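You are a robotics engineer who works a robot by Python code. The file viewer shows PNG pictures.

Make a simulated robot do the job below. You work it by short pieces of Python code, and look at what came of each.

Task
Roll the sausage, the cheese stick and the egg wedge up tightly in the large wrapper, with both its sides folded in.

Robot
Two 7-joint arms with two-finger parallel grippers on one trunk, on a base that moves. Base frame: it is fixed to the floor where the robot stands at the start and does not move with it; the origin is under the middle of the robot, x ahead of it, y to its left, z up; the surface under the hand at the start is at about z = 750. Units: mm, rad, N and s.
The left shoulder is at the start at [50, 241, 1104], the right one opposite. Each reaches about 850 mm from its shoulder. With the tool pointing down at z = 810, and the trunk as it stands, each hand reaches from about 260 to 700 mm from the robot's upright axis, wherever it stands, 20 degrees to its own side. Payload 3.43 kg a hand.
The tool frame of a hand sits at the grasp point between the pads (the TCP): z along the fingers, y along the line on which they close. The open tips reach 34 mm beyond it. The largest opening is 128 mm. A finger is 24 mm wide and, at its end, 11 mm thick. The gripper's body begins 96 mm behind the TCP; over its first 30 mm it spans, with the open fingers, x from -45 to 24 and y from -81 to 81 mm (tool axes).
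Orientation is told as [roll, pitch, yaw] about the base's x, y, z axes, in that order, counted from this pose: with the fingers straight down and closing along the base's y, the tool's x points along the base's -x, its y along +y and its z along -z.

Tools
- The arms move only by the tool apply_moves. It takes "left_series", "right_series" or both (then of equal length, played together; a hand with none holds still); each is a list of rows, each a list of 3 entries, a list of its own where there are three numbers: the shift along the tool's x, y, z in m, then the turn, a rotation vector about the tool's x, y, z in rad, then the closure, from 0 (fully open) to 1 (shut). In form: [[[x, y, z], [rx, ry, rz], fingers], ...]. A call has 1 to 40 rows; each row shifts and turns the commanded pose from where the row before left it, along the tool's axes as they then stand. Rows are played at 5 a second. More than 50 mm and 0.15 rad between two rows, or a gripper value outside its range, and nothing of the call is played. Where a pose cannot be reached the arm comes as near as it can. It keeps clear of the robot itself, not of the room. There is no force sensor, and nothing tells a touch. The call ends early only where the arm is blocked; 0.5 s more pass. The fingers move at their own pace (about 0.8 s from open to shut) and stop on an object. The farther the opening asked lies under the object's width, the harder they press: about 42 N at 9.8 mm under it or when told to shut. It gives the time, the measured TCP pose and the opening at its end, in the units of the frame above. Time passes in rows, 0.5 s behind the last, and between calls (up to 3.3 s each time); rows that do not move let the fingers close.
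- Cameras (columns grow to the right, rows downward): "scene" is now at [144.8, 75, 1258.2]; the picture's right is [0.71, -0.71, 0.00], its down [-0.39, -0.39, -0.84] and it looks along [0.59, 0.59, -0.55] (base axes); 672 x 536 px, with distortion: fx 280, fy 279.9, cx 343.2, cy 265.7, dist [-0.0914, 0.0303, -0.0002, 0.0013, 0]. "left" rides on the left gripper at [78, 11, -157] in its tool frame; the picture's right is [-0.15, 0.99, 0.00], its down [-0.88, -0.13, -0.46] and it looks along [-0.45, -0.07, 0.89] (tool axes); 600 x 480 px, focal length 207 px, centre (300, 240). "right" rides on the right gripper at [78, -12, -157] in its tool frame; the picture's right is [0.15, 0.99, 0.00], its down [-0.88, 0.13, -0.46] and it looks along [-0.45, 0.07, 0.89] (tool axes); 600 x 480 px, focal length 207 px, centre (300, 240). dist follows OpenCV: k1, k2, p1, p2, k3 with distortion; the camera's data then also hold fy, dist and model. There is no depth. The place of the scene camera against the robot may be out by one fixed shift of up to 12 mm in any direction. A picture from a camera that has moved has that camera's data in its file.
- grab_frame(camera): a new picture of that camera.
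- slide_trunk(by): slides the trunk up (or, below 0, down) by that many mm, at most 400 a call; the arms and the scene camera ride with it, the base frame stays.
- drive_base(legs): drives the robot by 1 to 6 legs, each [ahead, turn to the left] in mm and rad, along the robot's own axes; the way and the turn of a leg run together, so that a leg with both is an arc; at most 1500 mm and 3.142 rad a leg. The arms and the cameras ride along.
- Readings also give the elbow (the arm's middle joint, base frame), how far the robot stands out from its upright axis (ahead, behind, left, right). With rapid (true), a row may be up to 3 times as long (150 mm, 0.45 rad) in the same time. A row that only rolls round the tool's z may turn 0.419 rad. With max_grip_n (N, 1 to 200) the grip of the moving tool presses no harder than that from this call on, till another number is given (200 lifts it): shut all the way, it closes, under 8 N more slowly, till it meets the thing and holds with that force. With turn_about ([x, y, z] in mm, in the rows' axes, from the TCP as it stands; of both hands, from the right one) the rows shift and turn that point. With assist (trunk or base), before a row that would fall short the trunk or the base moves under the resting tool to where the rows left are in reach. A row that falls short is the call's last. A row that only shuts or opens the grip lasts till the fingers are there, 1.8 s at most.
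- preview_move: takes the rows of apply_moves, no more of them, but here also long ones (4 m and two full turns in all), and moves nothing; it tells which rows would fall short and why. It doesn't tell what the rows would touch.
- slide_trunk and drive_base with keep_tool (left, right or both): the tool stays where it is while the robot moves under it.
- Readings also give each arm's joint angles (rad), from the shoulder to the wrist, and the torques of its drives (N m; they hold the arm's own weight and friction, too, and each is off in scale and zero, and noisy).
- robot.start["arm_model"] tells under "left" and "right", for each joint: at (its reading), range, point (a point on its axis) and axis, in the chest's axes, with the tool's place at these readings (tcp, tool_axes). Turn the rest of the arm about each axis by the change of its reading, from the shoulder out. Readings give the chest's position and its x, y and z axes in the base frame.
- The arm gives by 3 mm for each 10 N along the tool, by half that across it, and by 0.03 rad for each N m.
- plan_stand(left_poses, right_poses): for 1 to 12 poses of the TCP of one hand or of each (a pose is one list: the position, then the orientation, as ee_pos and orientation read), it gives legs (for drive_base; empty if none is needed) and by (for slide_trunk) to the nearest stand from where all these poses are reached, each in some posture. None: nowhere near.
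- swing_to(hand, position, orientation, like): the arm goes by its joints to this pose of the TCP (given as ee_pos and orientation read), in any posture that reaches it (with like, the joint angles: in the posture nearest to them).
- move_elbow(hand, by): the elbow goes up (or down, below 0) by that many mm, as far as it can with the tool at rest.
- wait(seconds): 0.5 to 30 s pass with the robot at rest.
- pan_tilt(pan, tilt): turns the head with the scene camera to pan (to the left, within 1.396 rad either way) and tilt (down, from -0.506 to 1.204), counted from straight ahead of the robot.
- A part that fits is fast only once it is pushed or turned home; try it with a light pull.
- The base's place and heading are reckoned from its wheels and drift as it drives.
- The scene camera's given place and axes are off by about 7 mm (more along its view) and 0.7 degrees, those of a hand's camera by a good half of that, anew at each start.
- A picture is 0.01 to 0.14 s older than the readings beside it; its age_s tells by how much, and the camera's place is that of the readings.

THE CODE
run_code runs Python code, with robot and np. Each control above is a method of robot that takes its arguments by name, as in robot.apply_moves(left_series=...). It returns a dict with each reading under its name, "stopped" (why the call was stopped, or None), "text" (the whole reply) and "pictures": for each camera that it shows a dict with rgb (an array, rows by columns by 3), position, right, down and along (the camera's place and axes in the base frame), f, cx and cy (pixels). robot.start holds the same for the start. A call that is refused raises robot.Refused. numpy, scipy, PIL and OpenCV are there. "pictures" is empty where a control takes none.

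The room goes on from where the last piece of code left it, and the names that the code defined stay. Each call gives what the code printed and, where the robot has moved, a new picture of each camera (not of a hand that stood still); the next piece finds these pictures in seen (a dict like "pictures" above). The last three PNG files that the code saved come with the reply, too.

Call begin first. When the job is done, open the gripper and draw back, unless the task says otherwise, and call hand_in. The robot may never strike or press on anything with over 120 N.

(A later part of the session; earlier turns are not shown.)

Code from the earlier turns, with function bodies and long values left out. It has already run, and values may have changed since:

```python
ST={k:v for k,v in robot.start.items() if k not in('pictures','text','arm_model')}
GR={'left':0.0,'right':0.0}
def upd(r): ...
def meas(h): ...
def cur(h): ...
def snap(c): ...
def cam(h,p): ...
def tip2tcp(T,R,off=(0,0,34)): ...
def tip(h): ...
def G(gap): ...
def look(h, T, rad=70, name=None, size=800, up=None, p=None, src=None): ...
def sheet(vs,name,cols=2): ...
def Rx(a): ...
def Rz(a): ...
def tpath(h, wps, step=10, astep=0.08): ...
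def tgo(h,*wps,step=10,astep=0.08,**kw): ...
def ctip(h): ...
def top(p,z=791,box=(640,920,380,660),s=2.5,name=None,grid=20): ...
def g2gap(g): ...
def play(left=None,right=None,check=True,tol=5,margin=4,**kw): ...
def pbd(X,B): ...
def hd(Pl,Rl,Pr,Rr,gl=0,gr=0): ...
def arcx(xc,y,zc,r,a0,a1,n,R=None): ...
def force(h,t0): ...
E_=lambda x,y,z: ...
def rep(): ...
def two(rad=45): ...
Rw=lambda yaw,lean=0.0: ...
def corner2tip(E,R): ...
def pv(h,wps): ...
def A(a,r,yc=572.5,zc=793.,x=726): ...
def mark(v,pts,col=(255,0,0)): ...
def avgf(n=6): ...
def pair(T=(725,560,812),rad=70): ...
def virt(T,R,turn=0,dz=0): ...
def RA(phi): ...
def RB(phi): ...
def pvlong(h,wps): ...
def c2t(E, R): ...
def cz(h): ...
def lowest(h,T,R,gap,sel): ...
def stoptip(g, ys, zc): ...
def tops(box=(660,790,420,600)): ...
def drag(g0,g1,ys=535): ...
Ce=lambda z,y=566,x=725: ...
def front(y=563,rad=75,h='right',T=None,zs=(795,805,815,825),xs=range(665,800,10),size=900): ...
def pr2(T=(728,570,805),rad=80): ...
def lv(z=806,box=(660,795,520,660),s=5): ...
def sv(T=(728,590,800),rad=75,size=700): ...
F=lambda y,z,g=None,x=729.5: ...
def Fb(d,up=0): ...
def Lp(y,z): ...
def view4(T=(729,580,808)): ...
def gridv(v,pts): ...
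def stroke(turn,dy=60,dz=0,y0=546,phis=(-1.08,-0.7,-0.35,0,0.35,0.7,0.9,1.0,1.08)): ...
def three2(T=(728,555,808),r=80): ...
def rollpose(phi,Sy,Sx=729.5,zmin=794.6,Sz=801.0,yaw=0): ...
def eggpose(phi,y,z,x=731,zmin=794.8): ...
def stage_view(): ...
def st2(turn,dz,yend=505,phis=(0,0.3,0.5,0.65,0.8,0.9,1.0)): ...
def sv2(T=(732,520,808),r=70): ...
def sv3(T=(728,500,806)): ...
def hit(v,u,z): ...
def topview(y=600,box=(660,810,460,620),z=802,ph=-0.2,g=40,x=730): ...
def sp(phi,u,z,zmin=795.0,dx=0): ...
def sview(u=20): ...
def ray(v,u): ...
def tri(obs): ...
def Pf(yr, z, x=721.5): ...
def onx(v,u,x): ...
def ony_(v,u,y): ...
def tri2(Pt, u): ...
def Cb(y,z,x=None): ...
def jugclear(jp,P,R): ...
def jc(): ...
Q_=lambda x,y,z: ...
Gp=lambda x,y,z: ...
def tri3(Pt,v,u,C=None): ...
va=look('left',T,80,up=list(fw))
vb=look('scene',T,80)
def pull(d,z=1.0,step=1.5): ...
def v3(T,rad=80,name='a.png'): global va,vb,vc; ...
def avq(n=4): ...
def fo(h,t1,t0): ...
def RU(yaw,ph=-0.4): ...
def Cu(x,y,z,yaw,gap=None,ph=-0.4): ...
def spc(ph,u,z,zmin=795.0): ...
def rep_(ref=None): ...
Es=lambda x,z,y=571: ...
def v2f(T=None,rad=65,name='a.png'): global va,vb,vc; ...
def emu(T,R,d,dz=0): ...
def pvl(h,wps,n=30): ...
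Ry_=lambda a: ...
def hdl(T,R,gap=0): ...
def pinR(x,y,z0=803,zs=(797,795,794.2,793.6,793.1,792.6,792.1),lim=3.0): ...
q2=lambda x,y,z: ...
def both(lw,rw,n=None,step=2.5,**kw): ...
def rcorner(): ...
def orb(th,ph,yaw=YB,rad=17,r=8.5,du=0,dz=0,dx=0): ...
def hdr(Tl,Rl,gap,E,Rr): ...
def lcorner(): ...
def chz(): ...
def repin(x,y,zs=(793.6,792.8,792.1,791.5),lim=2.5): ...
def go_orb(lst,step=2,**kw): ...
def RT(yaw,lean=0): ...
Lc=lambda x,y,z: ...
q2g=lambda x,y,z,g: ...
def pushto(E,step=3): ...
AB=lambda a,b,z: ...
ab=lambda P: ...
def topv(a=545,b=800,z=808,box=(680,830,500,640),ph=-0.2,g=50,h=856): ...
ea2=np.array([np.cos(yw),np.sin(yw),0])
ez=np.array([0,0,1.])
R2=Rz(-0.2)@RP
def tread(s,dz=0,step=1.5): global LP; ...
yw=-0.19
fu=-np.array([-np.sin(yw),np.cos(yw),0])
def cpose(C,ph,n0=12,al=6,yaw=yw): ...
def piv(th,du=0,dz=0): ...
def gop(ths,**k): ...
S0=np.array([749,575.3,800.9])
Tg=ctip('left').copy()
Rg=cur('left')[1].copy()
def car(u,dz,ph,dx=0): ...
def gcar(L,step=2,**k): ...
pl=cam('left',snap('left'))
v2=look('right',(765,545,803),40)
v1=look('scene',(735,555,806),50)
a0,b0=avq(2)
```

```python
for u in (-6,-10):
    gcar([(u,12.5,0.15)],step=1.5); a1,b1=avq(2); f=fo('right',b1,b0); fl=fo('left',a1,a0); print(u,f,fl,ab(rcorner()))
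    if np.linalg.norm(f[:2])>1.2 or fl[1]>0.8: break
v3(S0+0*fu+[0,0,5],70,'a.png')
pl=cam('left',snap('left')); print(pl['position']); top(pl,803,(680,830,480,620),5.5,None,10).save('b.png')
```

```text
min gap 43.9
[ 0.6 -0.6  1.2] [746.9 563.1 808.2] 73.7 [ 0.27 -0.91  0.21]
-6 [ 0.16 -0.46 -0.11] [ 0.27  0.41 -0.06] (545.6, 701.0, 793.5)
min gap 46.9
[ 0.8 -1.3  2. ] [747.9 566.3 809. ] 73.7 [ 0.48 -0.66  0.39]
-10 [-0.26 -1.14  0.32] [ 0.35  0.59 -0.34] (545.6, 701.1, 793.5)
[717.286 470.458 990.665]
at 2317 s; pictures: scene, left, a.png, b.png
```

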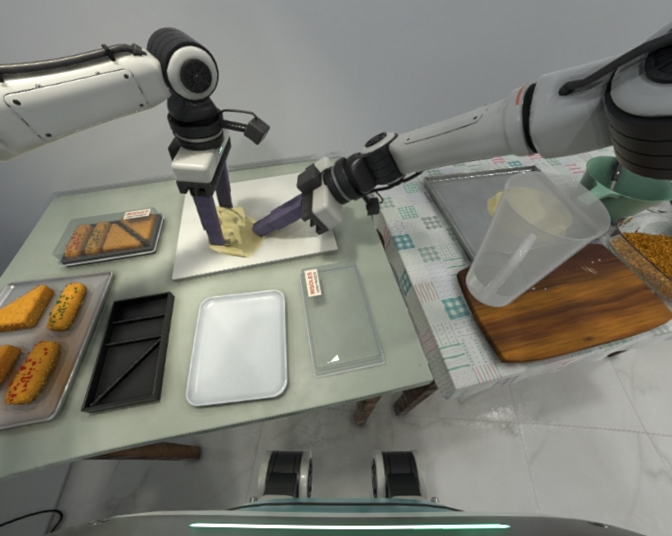

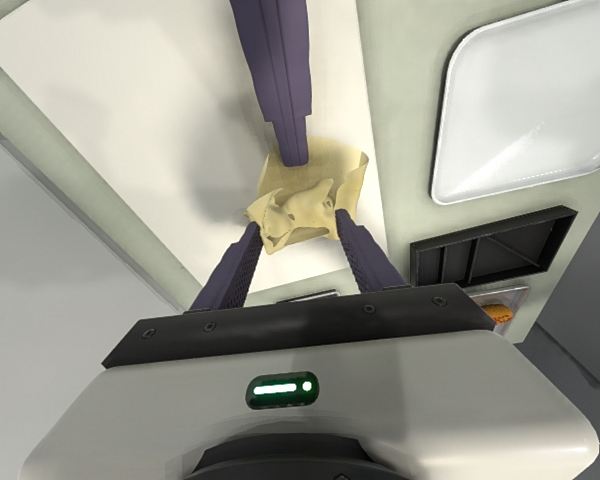

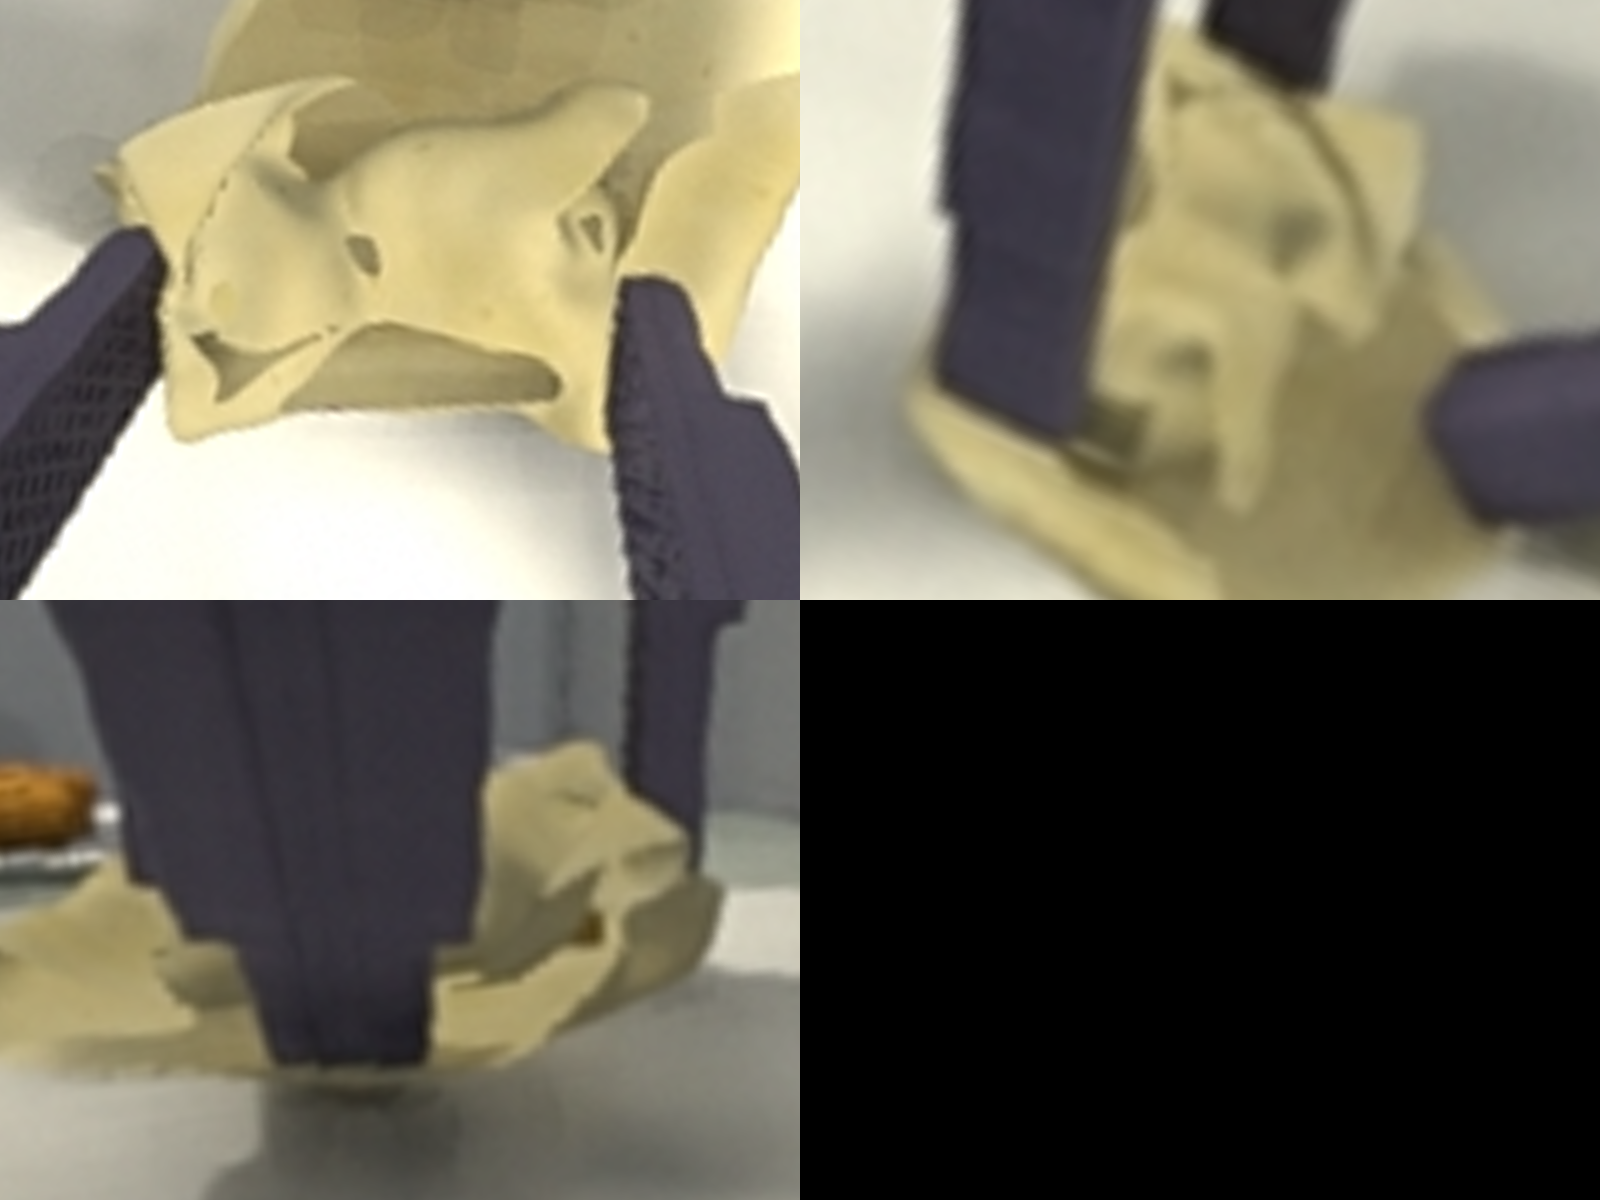

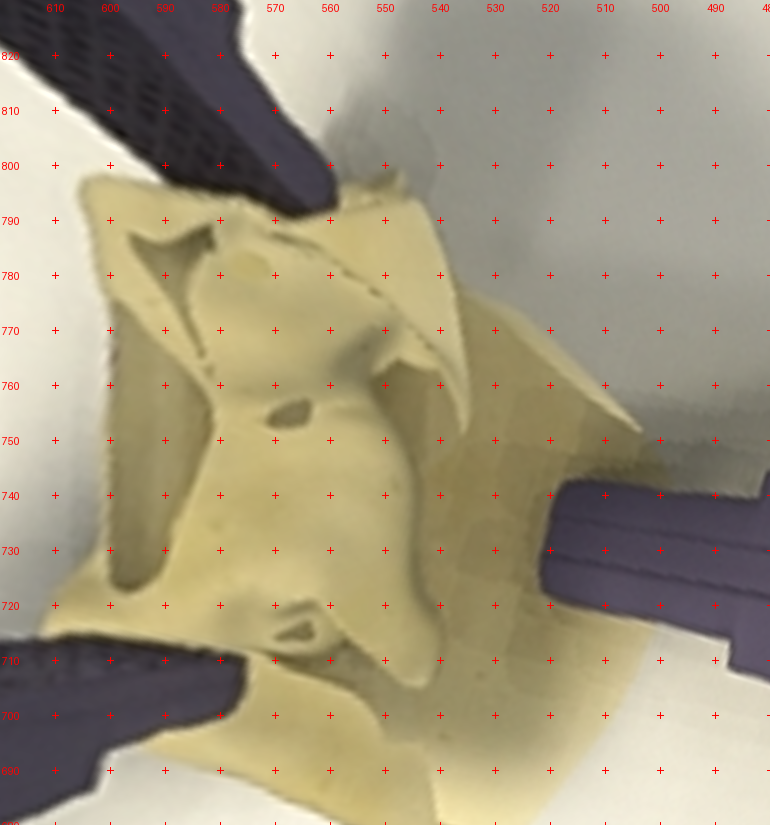

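```python
gcar([(-7,12.5,0.1)],step=1.5)
print([float(round(hd(*cur('left'),tip2tcp(q2(*AB(547,b,z))[0],R2),R2,73,0),1)) for b,z in ((705,802),(730,802),(741,796),(746,793))])
tgo('right',q2g(*AB(545,701,802),0.5),q2g(*AB(547,728,802),0.5),step=3,margin=-20)
a1,b0=avq(1)
for b,z in ((735,800),(740,798),(743,797),(743,795.5),(743,794.6),(743,793.8)):
    tgo('right',q2g(*AB(547,b,z),0.5),step=2,margin=-20,check=False,tol=8); a1,b1=avq(1); f=fo('right',b1,b0); print(b,z,ab(rcorner()),f)
    if -f[2]>3 and b==743: break
v3(S0+0*fu+[0,0,5],70,'a.png')
pl=cam('left',snap('left')); print(pl['position']); top(pl,805,(680,830,480,620),5.5,None,10).save('b.png')
```

```text
min gap 47.6
[-0.2 -0.3  2.2] [746.4 564.1 810. ] 73.7 [-0.08 -0.69 -0.08]
[43.0, 27.0, 24.2, 22.8]
735 800 (548.2, 734.0, 796.6) [-0.67 -0.36  0.3 ]
740 798 (548.5, 739.3, 795.1) [-0.31  1.01 -0.2 ]
743 797 (547.1, 743.5, 795.4) [ 0.89  1.06 -0.47]
743 795.5 (547.6, 743.0, 793.8) [-0.54  0.18 -1.87]
743 794.6 (547.7, 742.9, 793.6) [-0.14  0.17 -3.62]
[720.422 476.115 996.899]
at 2328 s; pictures: scene, right, a.png, b.png
```

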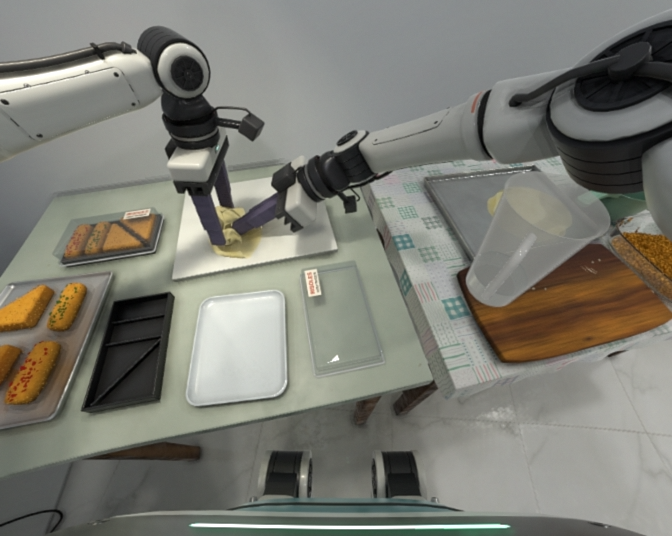

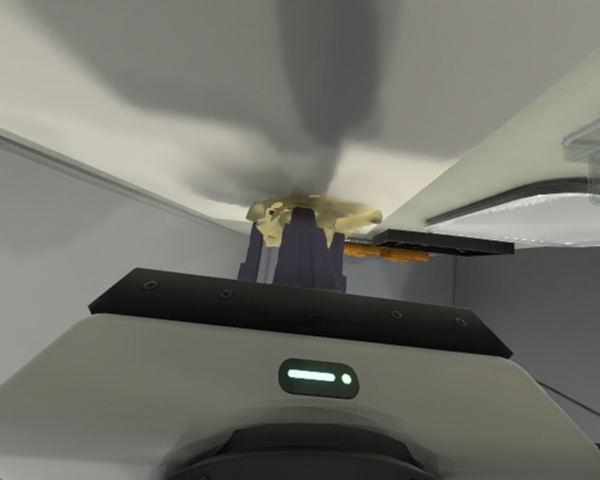

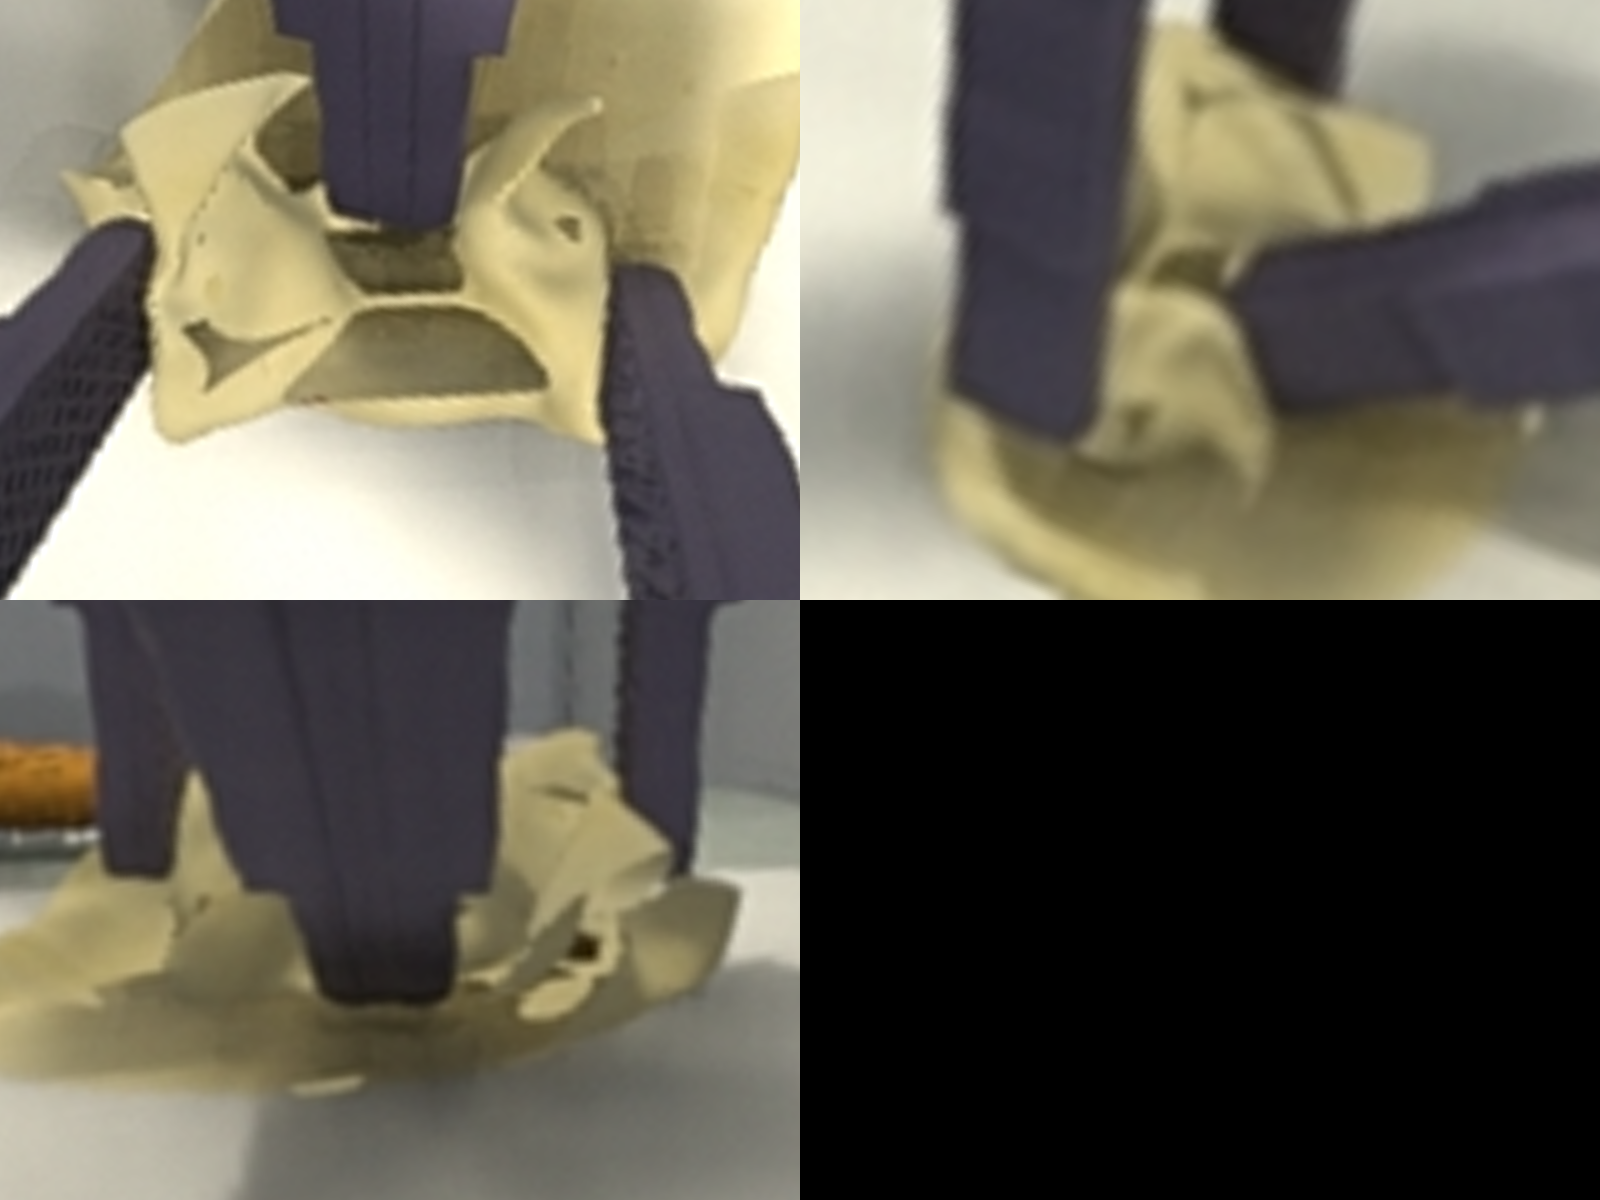

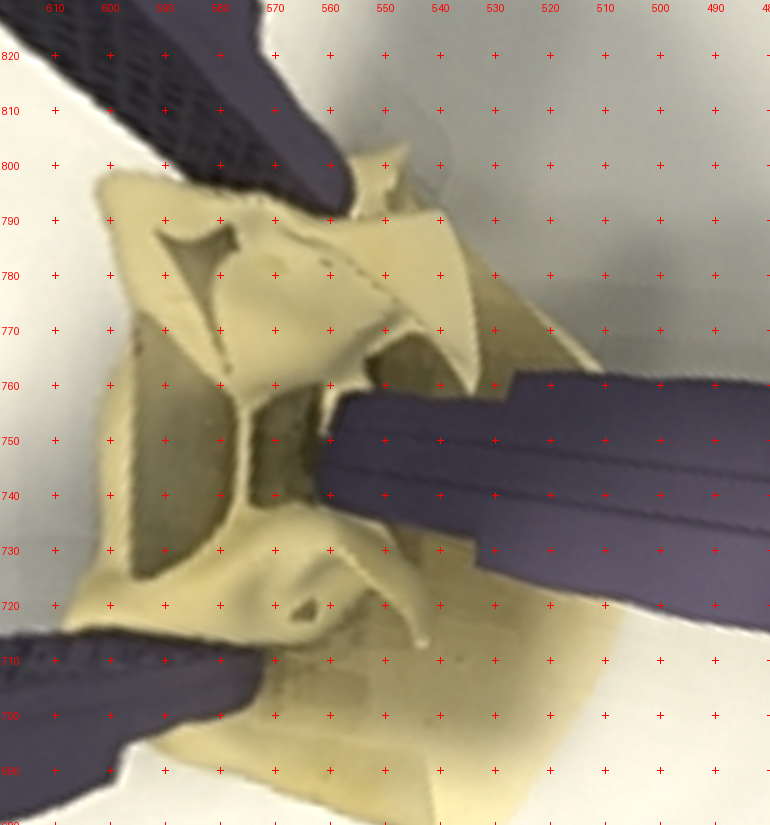

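```python
a0,b0=avq(1)
gcar([(-3.5,12,0.1)],step=1); a1,b1=avq(1); print(fo('left',a1,a0))
P_,R_=cur('left')
play(left=[(P_,R_,G(g)) for g in (78,78,82,82,88,96,104,112)],max_grip_n=200,margin=-20); upd(robot.wait(seconds=0.5)); print(ST['left_finger_gap'])
v3(S0+0*fu+[0,0,5],70,'a.png')
pl=cam('left',snap('left')); print(pl['position']); top(pl,815,(680,830,480,620),5.5,None,10).save('b.png')
```

```text
min gap 22.4
[-0.5 -1.9  1.9] [745.3 559.  809.2] 73.7 [-0.21  0.31  0.62]
[ 0.08 -0.18 -0.21]
111.9
[716.615 474.013 996.694]
at 2334 s; pictures: scene, left, a.png, b.png
```

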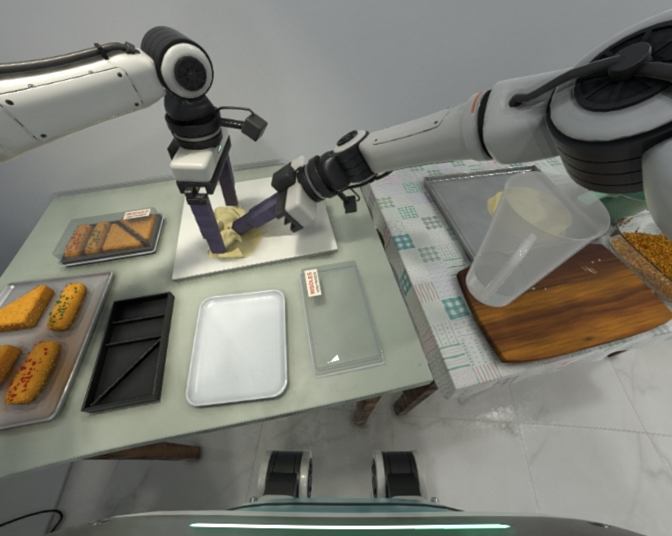

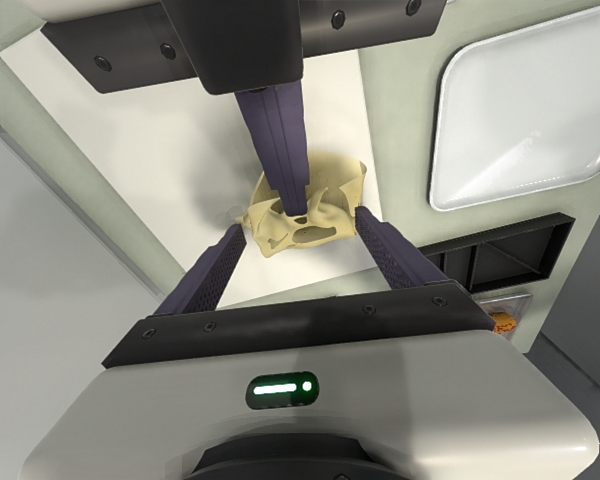

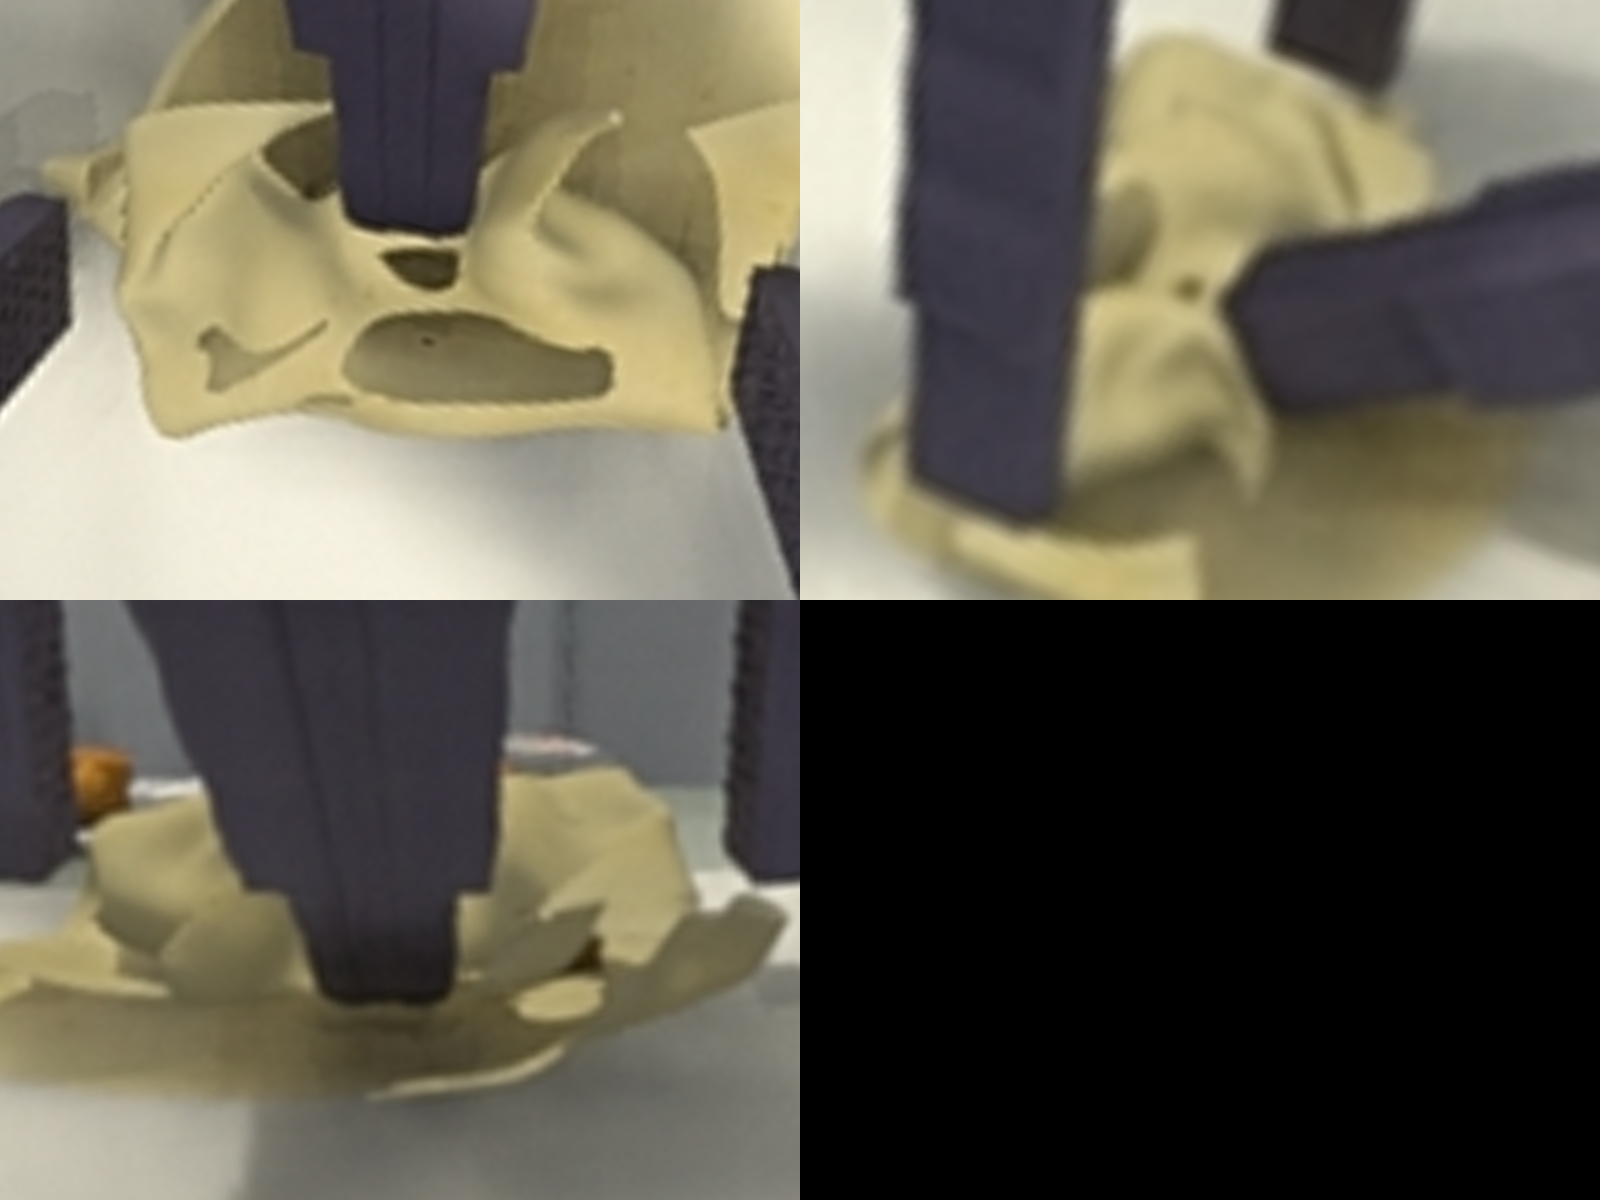

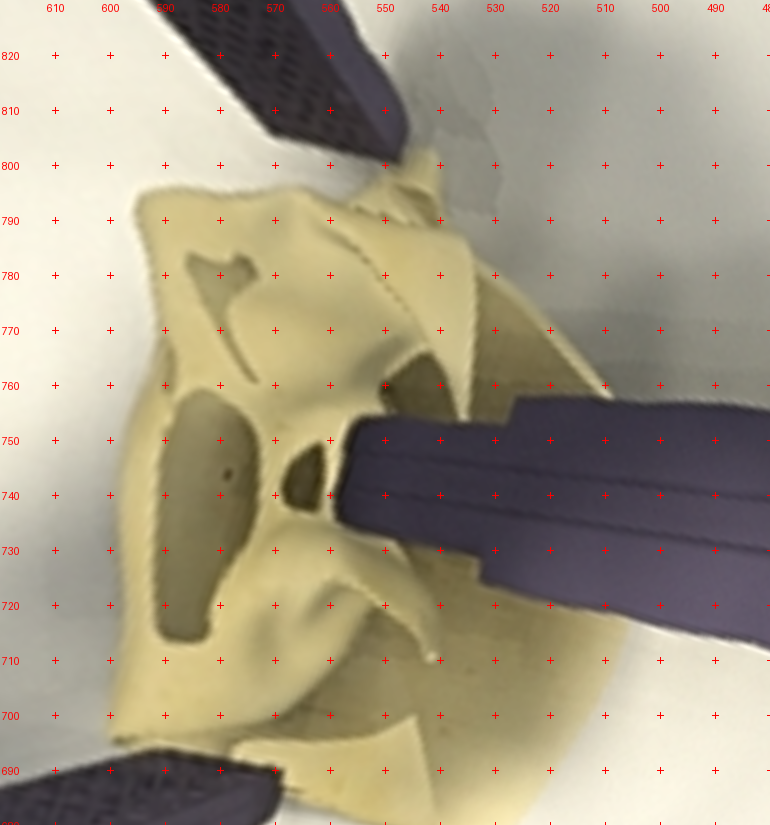

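```python
pA=pl; vA=va
tgo('left',(ctip('left')+[0,6,40],Rz(yw)@RB(0.0),G(112)),step=8)
pl=topv(545,825,z=815)
v3(S0+0*fu+[0,0,5],70,'a.png')
```

```text
[ 741.  589. 1067.]
at 2337 s; pictures: scene, left, b.png, a.png
```

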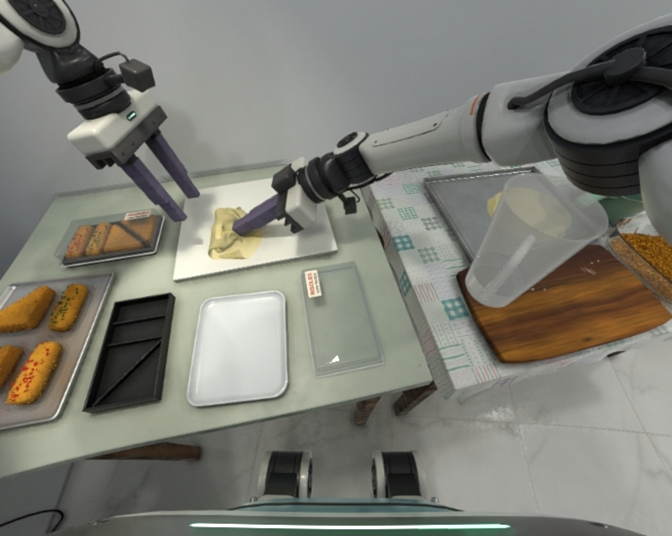

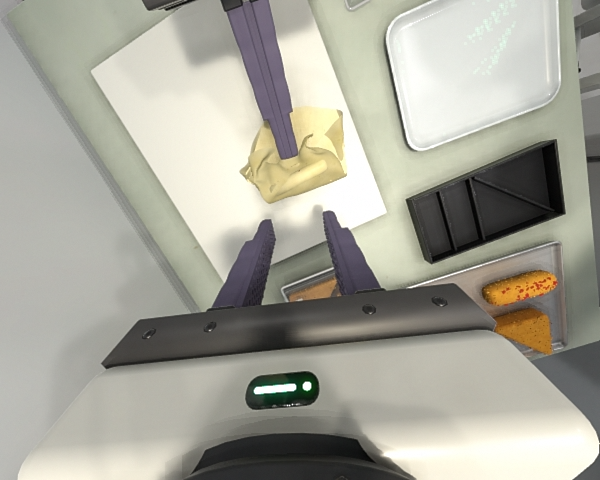

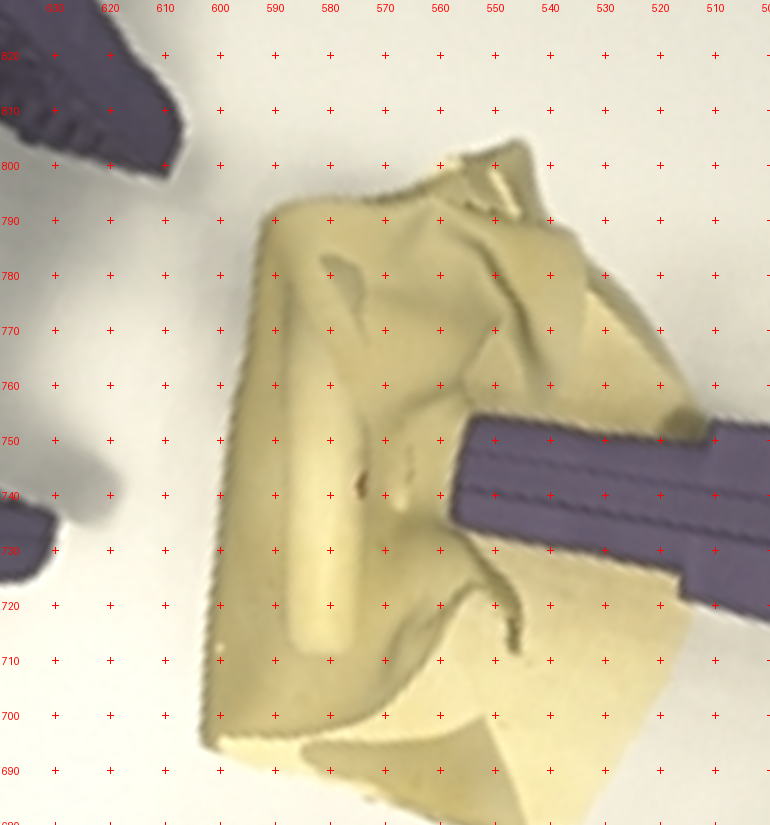

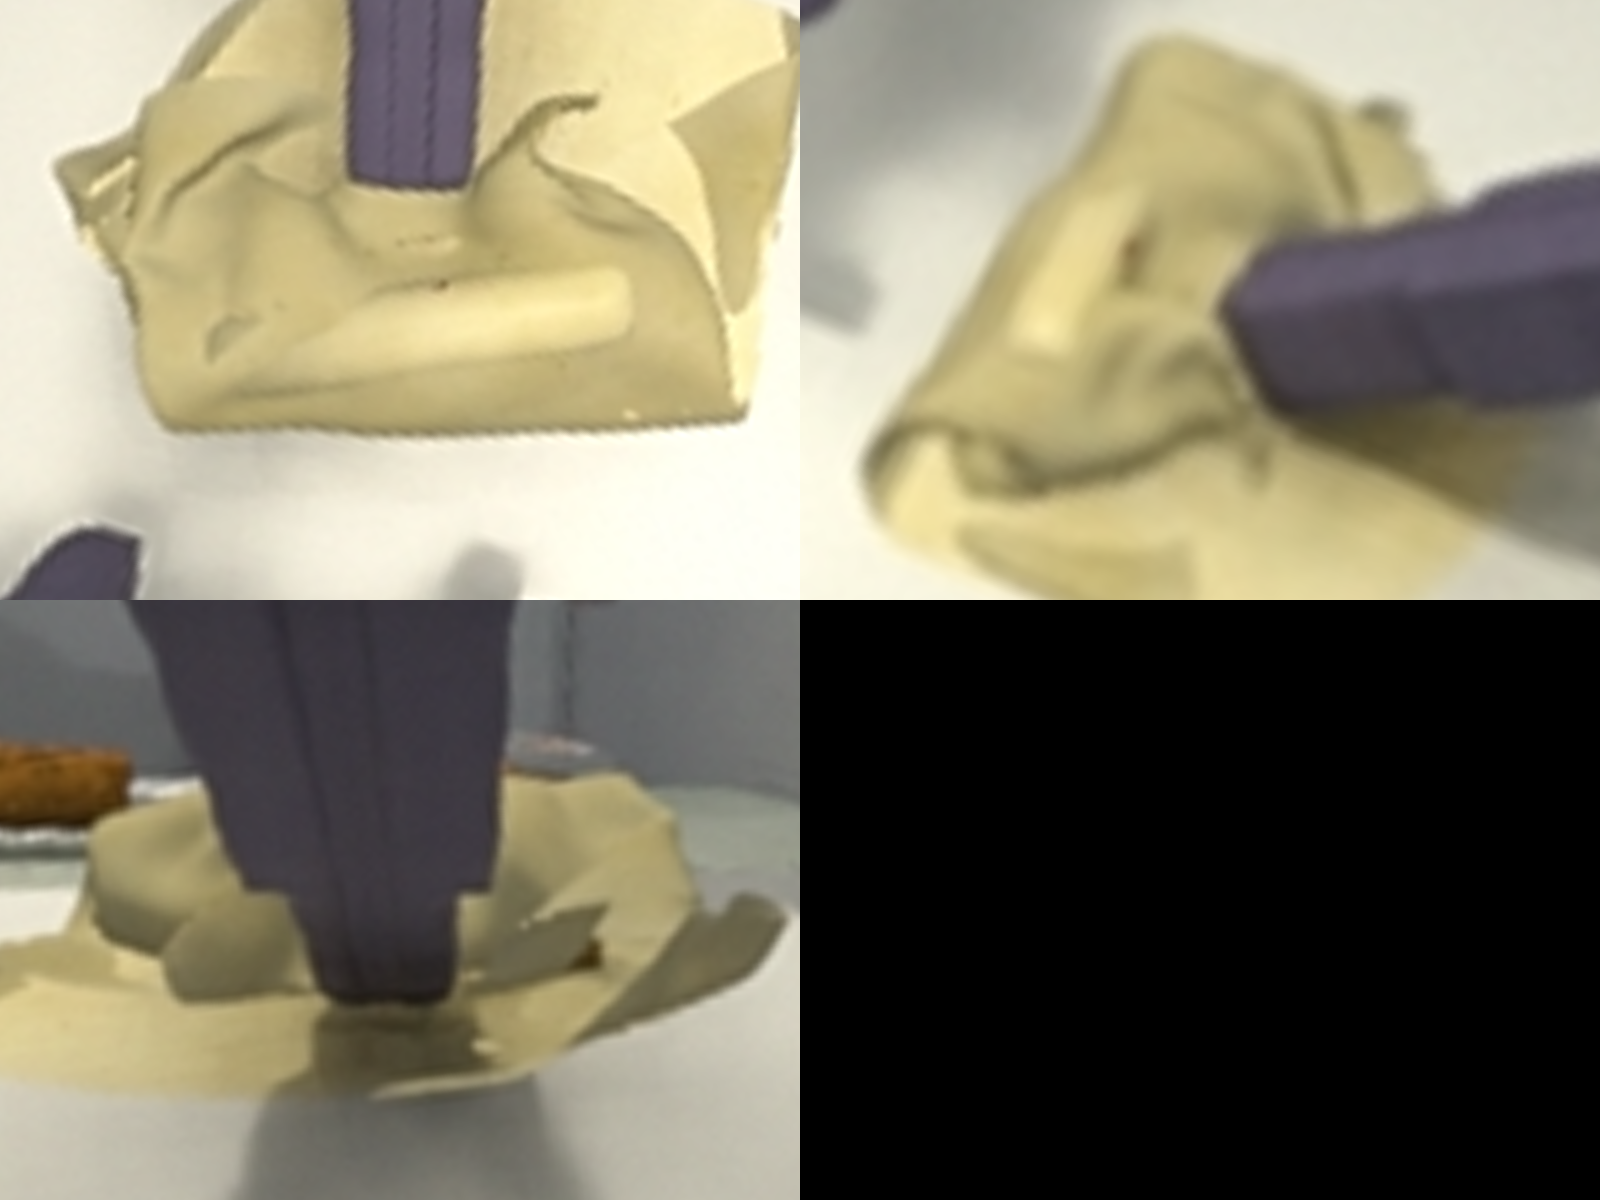

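```python
S1=np.array([747.5,581.3,812.0])
T,R=cpose(S1,-0.95,-5,5.5,yaw=-0.02)
print(T, np.round(lowest('left',T,R,120,lambda X:(X[:,1]>700)&(X[:,0]>730))), pvl('left',[(T+[0,0,45],R,G(120)),(T,R,G(120))]), [float(round(hd(tip2tcp(T,R),R,*cur('right'),g,0),1)) for g in (120,72)])
tgo('left',(T+[0,4,48],R,G(120)),step=10,max_grip_n=200)
tgo('left',(T+[0,0,20],R,G(120)),step=6)
tgo('left',(T+[0,0,3],R,G(120)),step=3); upd(robot.wait(seconds=0.5)); e=tip('left')-(T+[0,0,3]); print(e,lcorner())
tgo('left',(T-0.5*e*[1,1,0]+[0,0,-0.7],R,G(120)),step=2); upd(robot.wait(seconds=0.5)); print(tip('left')-T,lcorner())
play(left=[(cur('left')[0],R,G(g)) for g in (114,108,102,96,90,86,82,78,74,70,66,62,62,62)],max_grip_n=8)
upd(robot.wait(seconds=1)); print(tip('left')-T,lcorner(),ST['left_finger_gap'])
v3(S1+8*fu-[0,0,6],70,'a.png')
```

```text
[747.469 579.735 804.734] [831. 710. 844.] 8 rows: every row is in reach [47.2, 24.4]
[ 0.913 -1.025  1.807] [748.5 585.7 799.8]
[-0.254 -0.265  0.862] [747.3 586.5 795.8]
[ 0.102 -0.627  0.407] [747.7 586.1 795.4] 74.6
at 2352 s; pictures: scene, left, a.png
```

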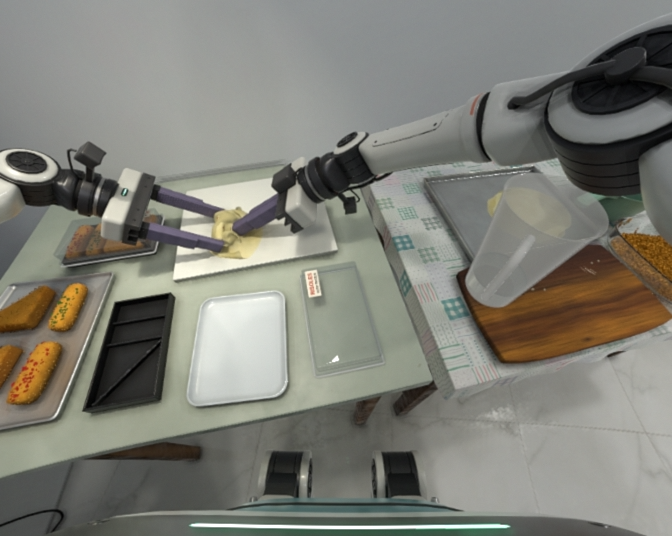

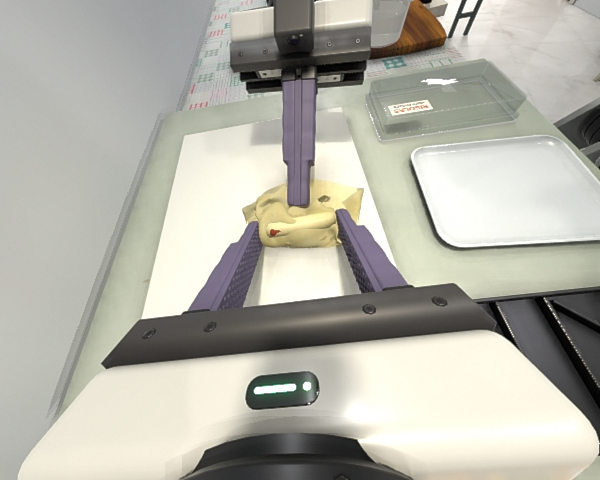

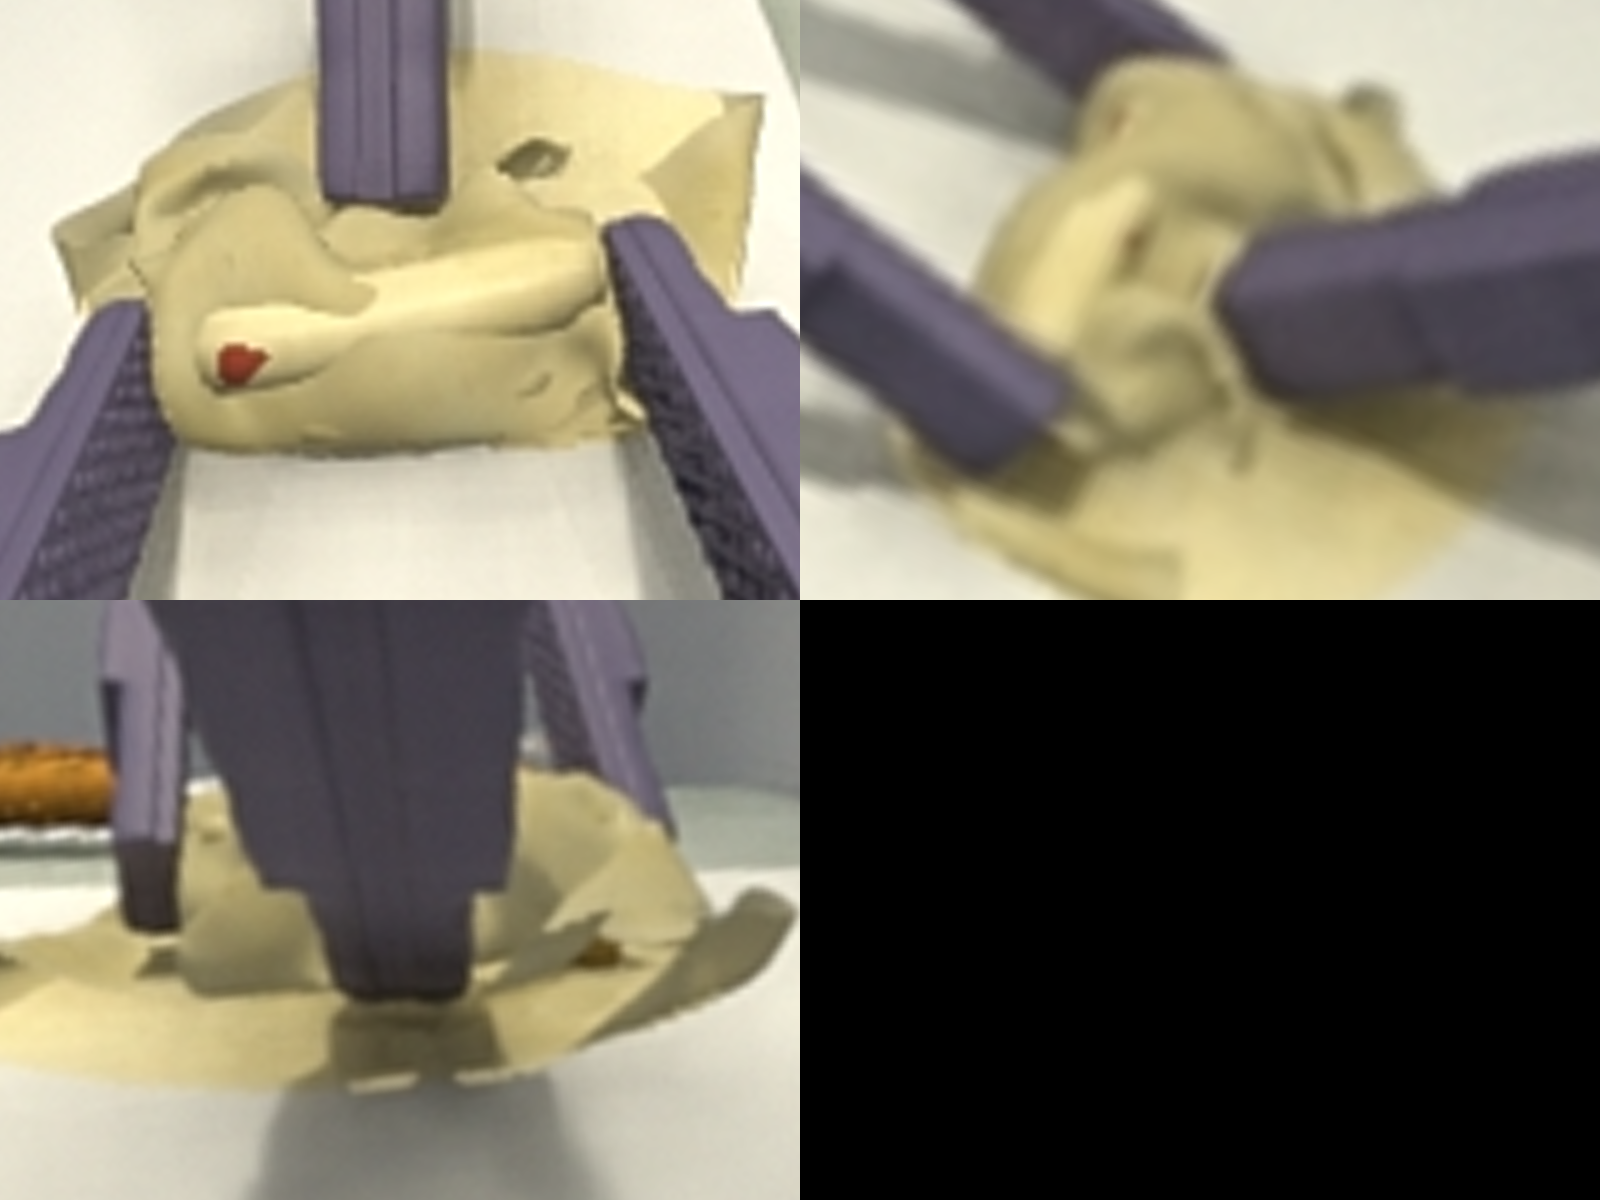

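```python
Tg=ctip('left').copy(); Rg=cur('left')[1].copy()
def car(u,dz,ph,yaw=-0.02,dx=0):
    Q=Rz(yaw)@Rx(ph+0.95)@Rz(0.02)
    return (S1+u*fu+dz*ez+dx*ea2+Q@(Tg-S1),Q@Rg)
a0,b0=avq(2)
for t in [(4,2.5,-0.75,-0.08),(8.5,4,-0.55,-0.13),(13,4.5,-0.35,-0.17)]:
    gcar([t],step=1.5); a1,b1=avq(1); f=fo('right',b1,b0); print('  ',f)
    if np.linalg.norm(f[:2])>2.5 or ST['left_finger_gap']<72: break
v3(S1+12*fu-[0,0,4],70,'a.png')
pl=cam('left',snap('left')); print(pl['position']); top(pl,812,(680,830,480,620),5.5,None,10).save('b.png')
```

```text
min gap 26.1
[0.9 0.9 1.6] [747.9 587.6 799.9] 74.5 [ 0.21 -0.03 -0.24]
   [-0.13 -0.37 -0.19]
min gap 23.6
[ 1.2 -0.6  2.1] [748.2 584.7 804. ] 74.4 [-0.18 -0.36  0.24]
   [ 0.21  0.37 -0.13]
min gap 22.5
[ 0.7 -0.7  2. ] [747.8 582.6 807.2] 74.3 [-0.14  0.18 -0.36]
   [-0.79 -0.16  0.3 ]
[ 733.893  563.439 1022.016]
at 2364 s; pictures: scene, left, a.png, b.png
```

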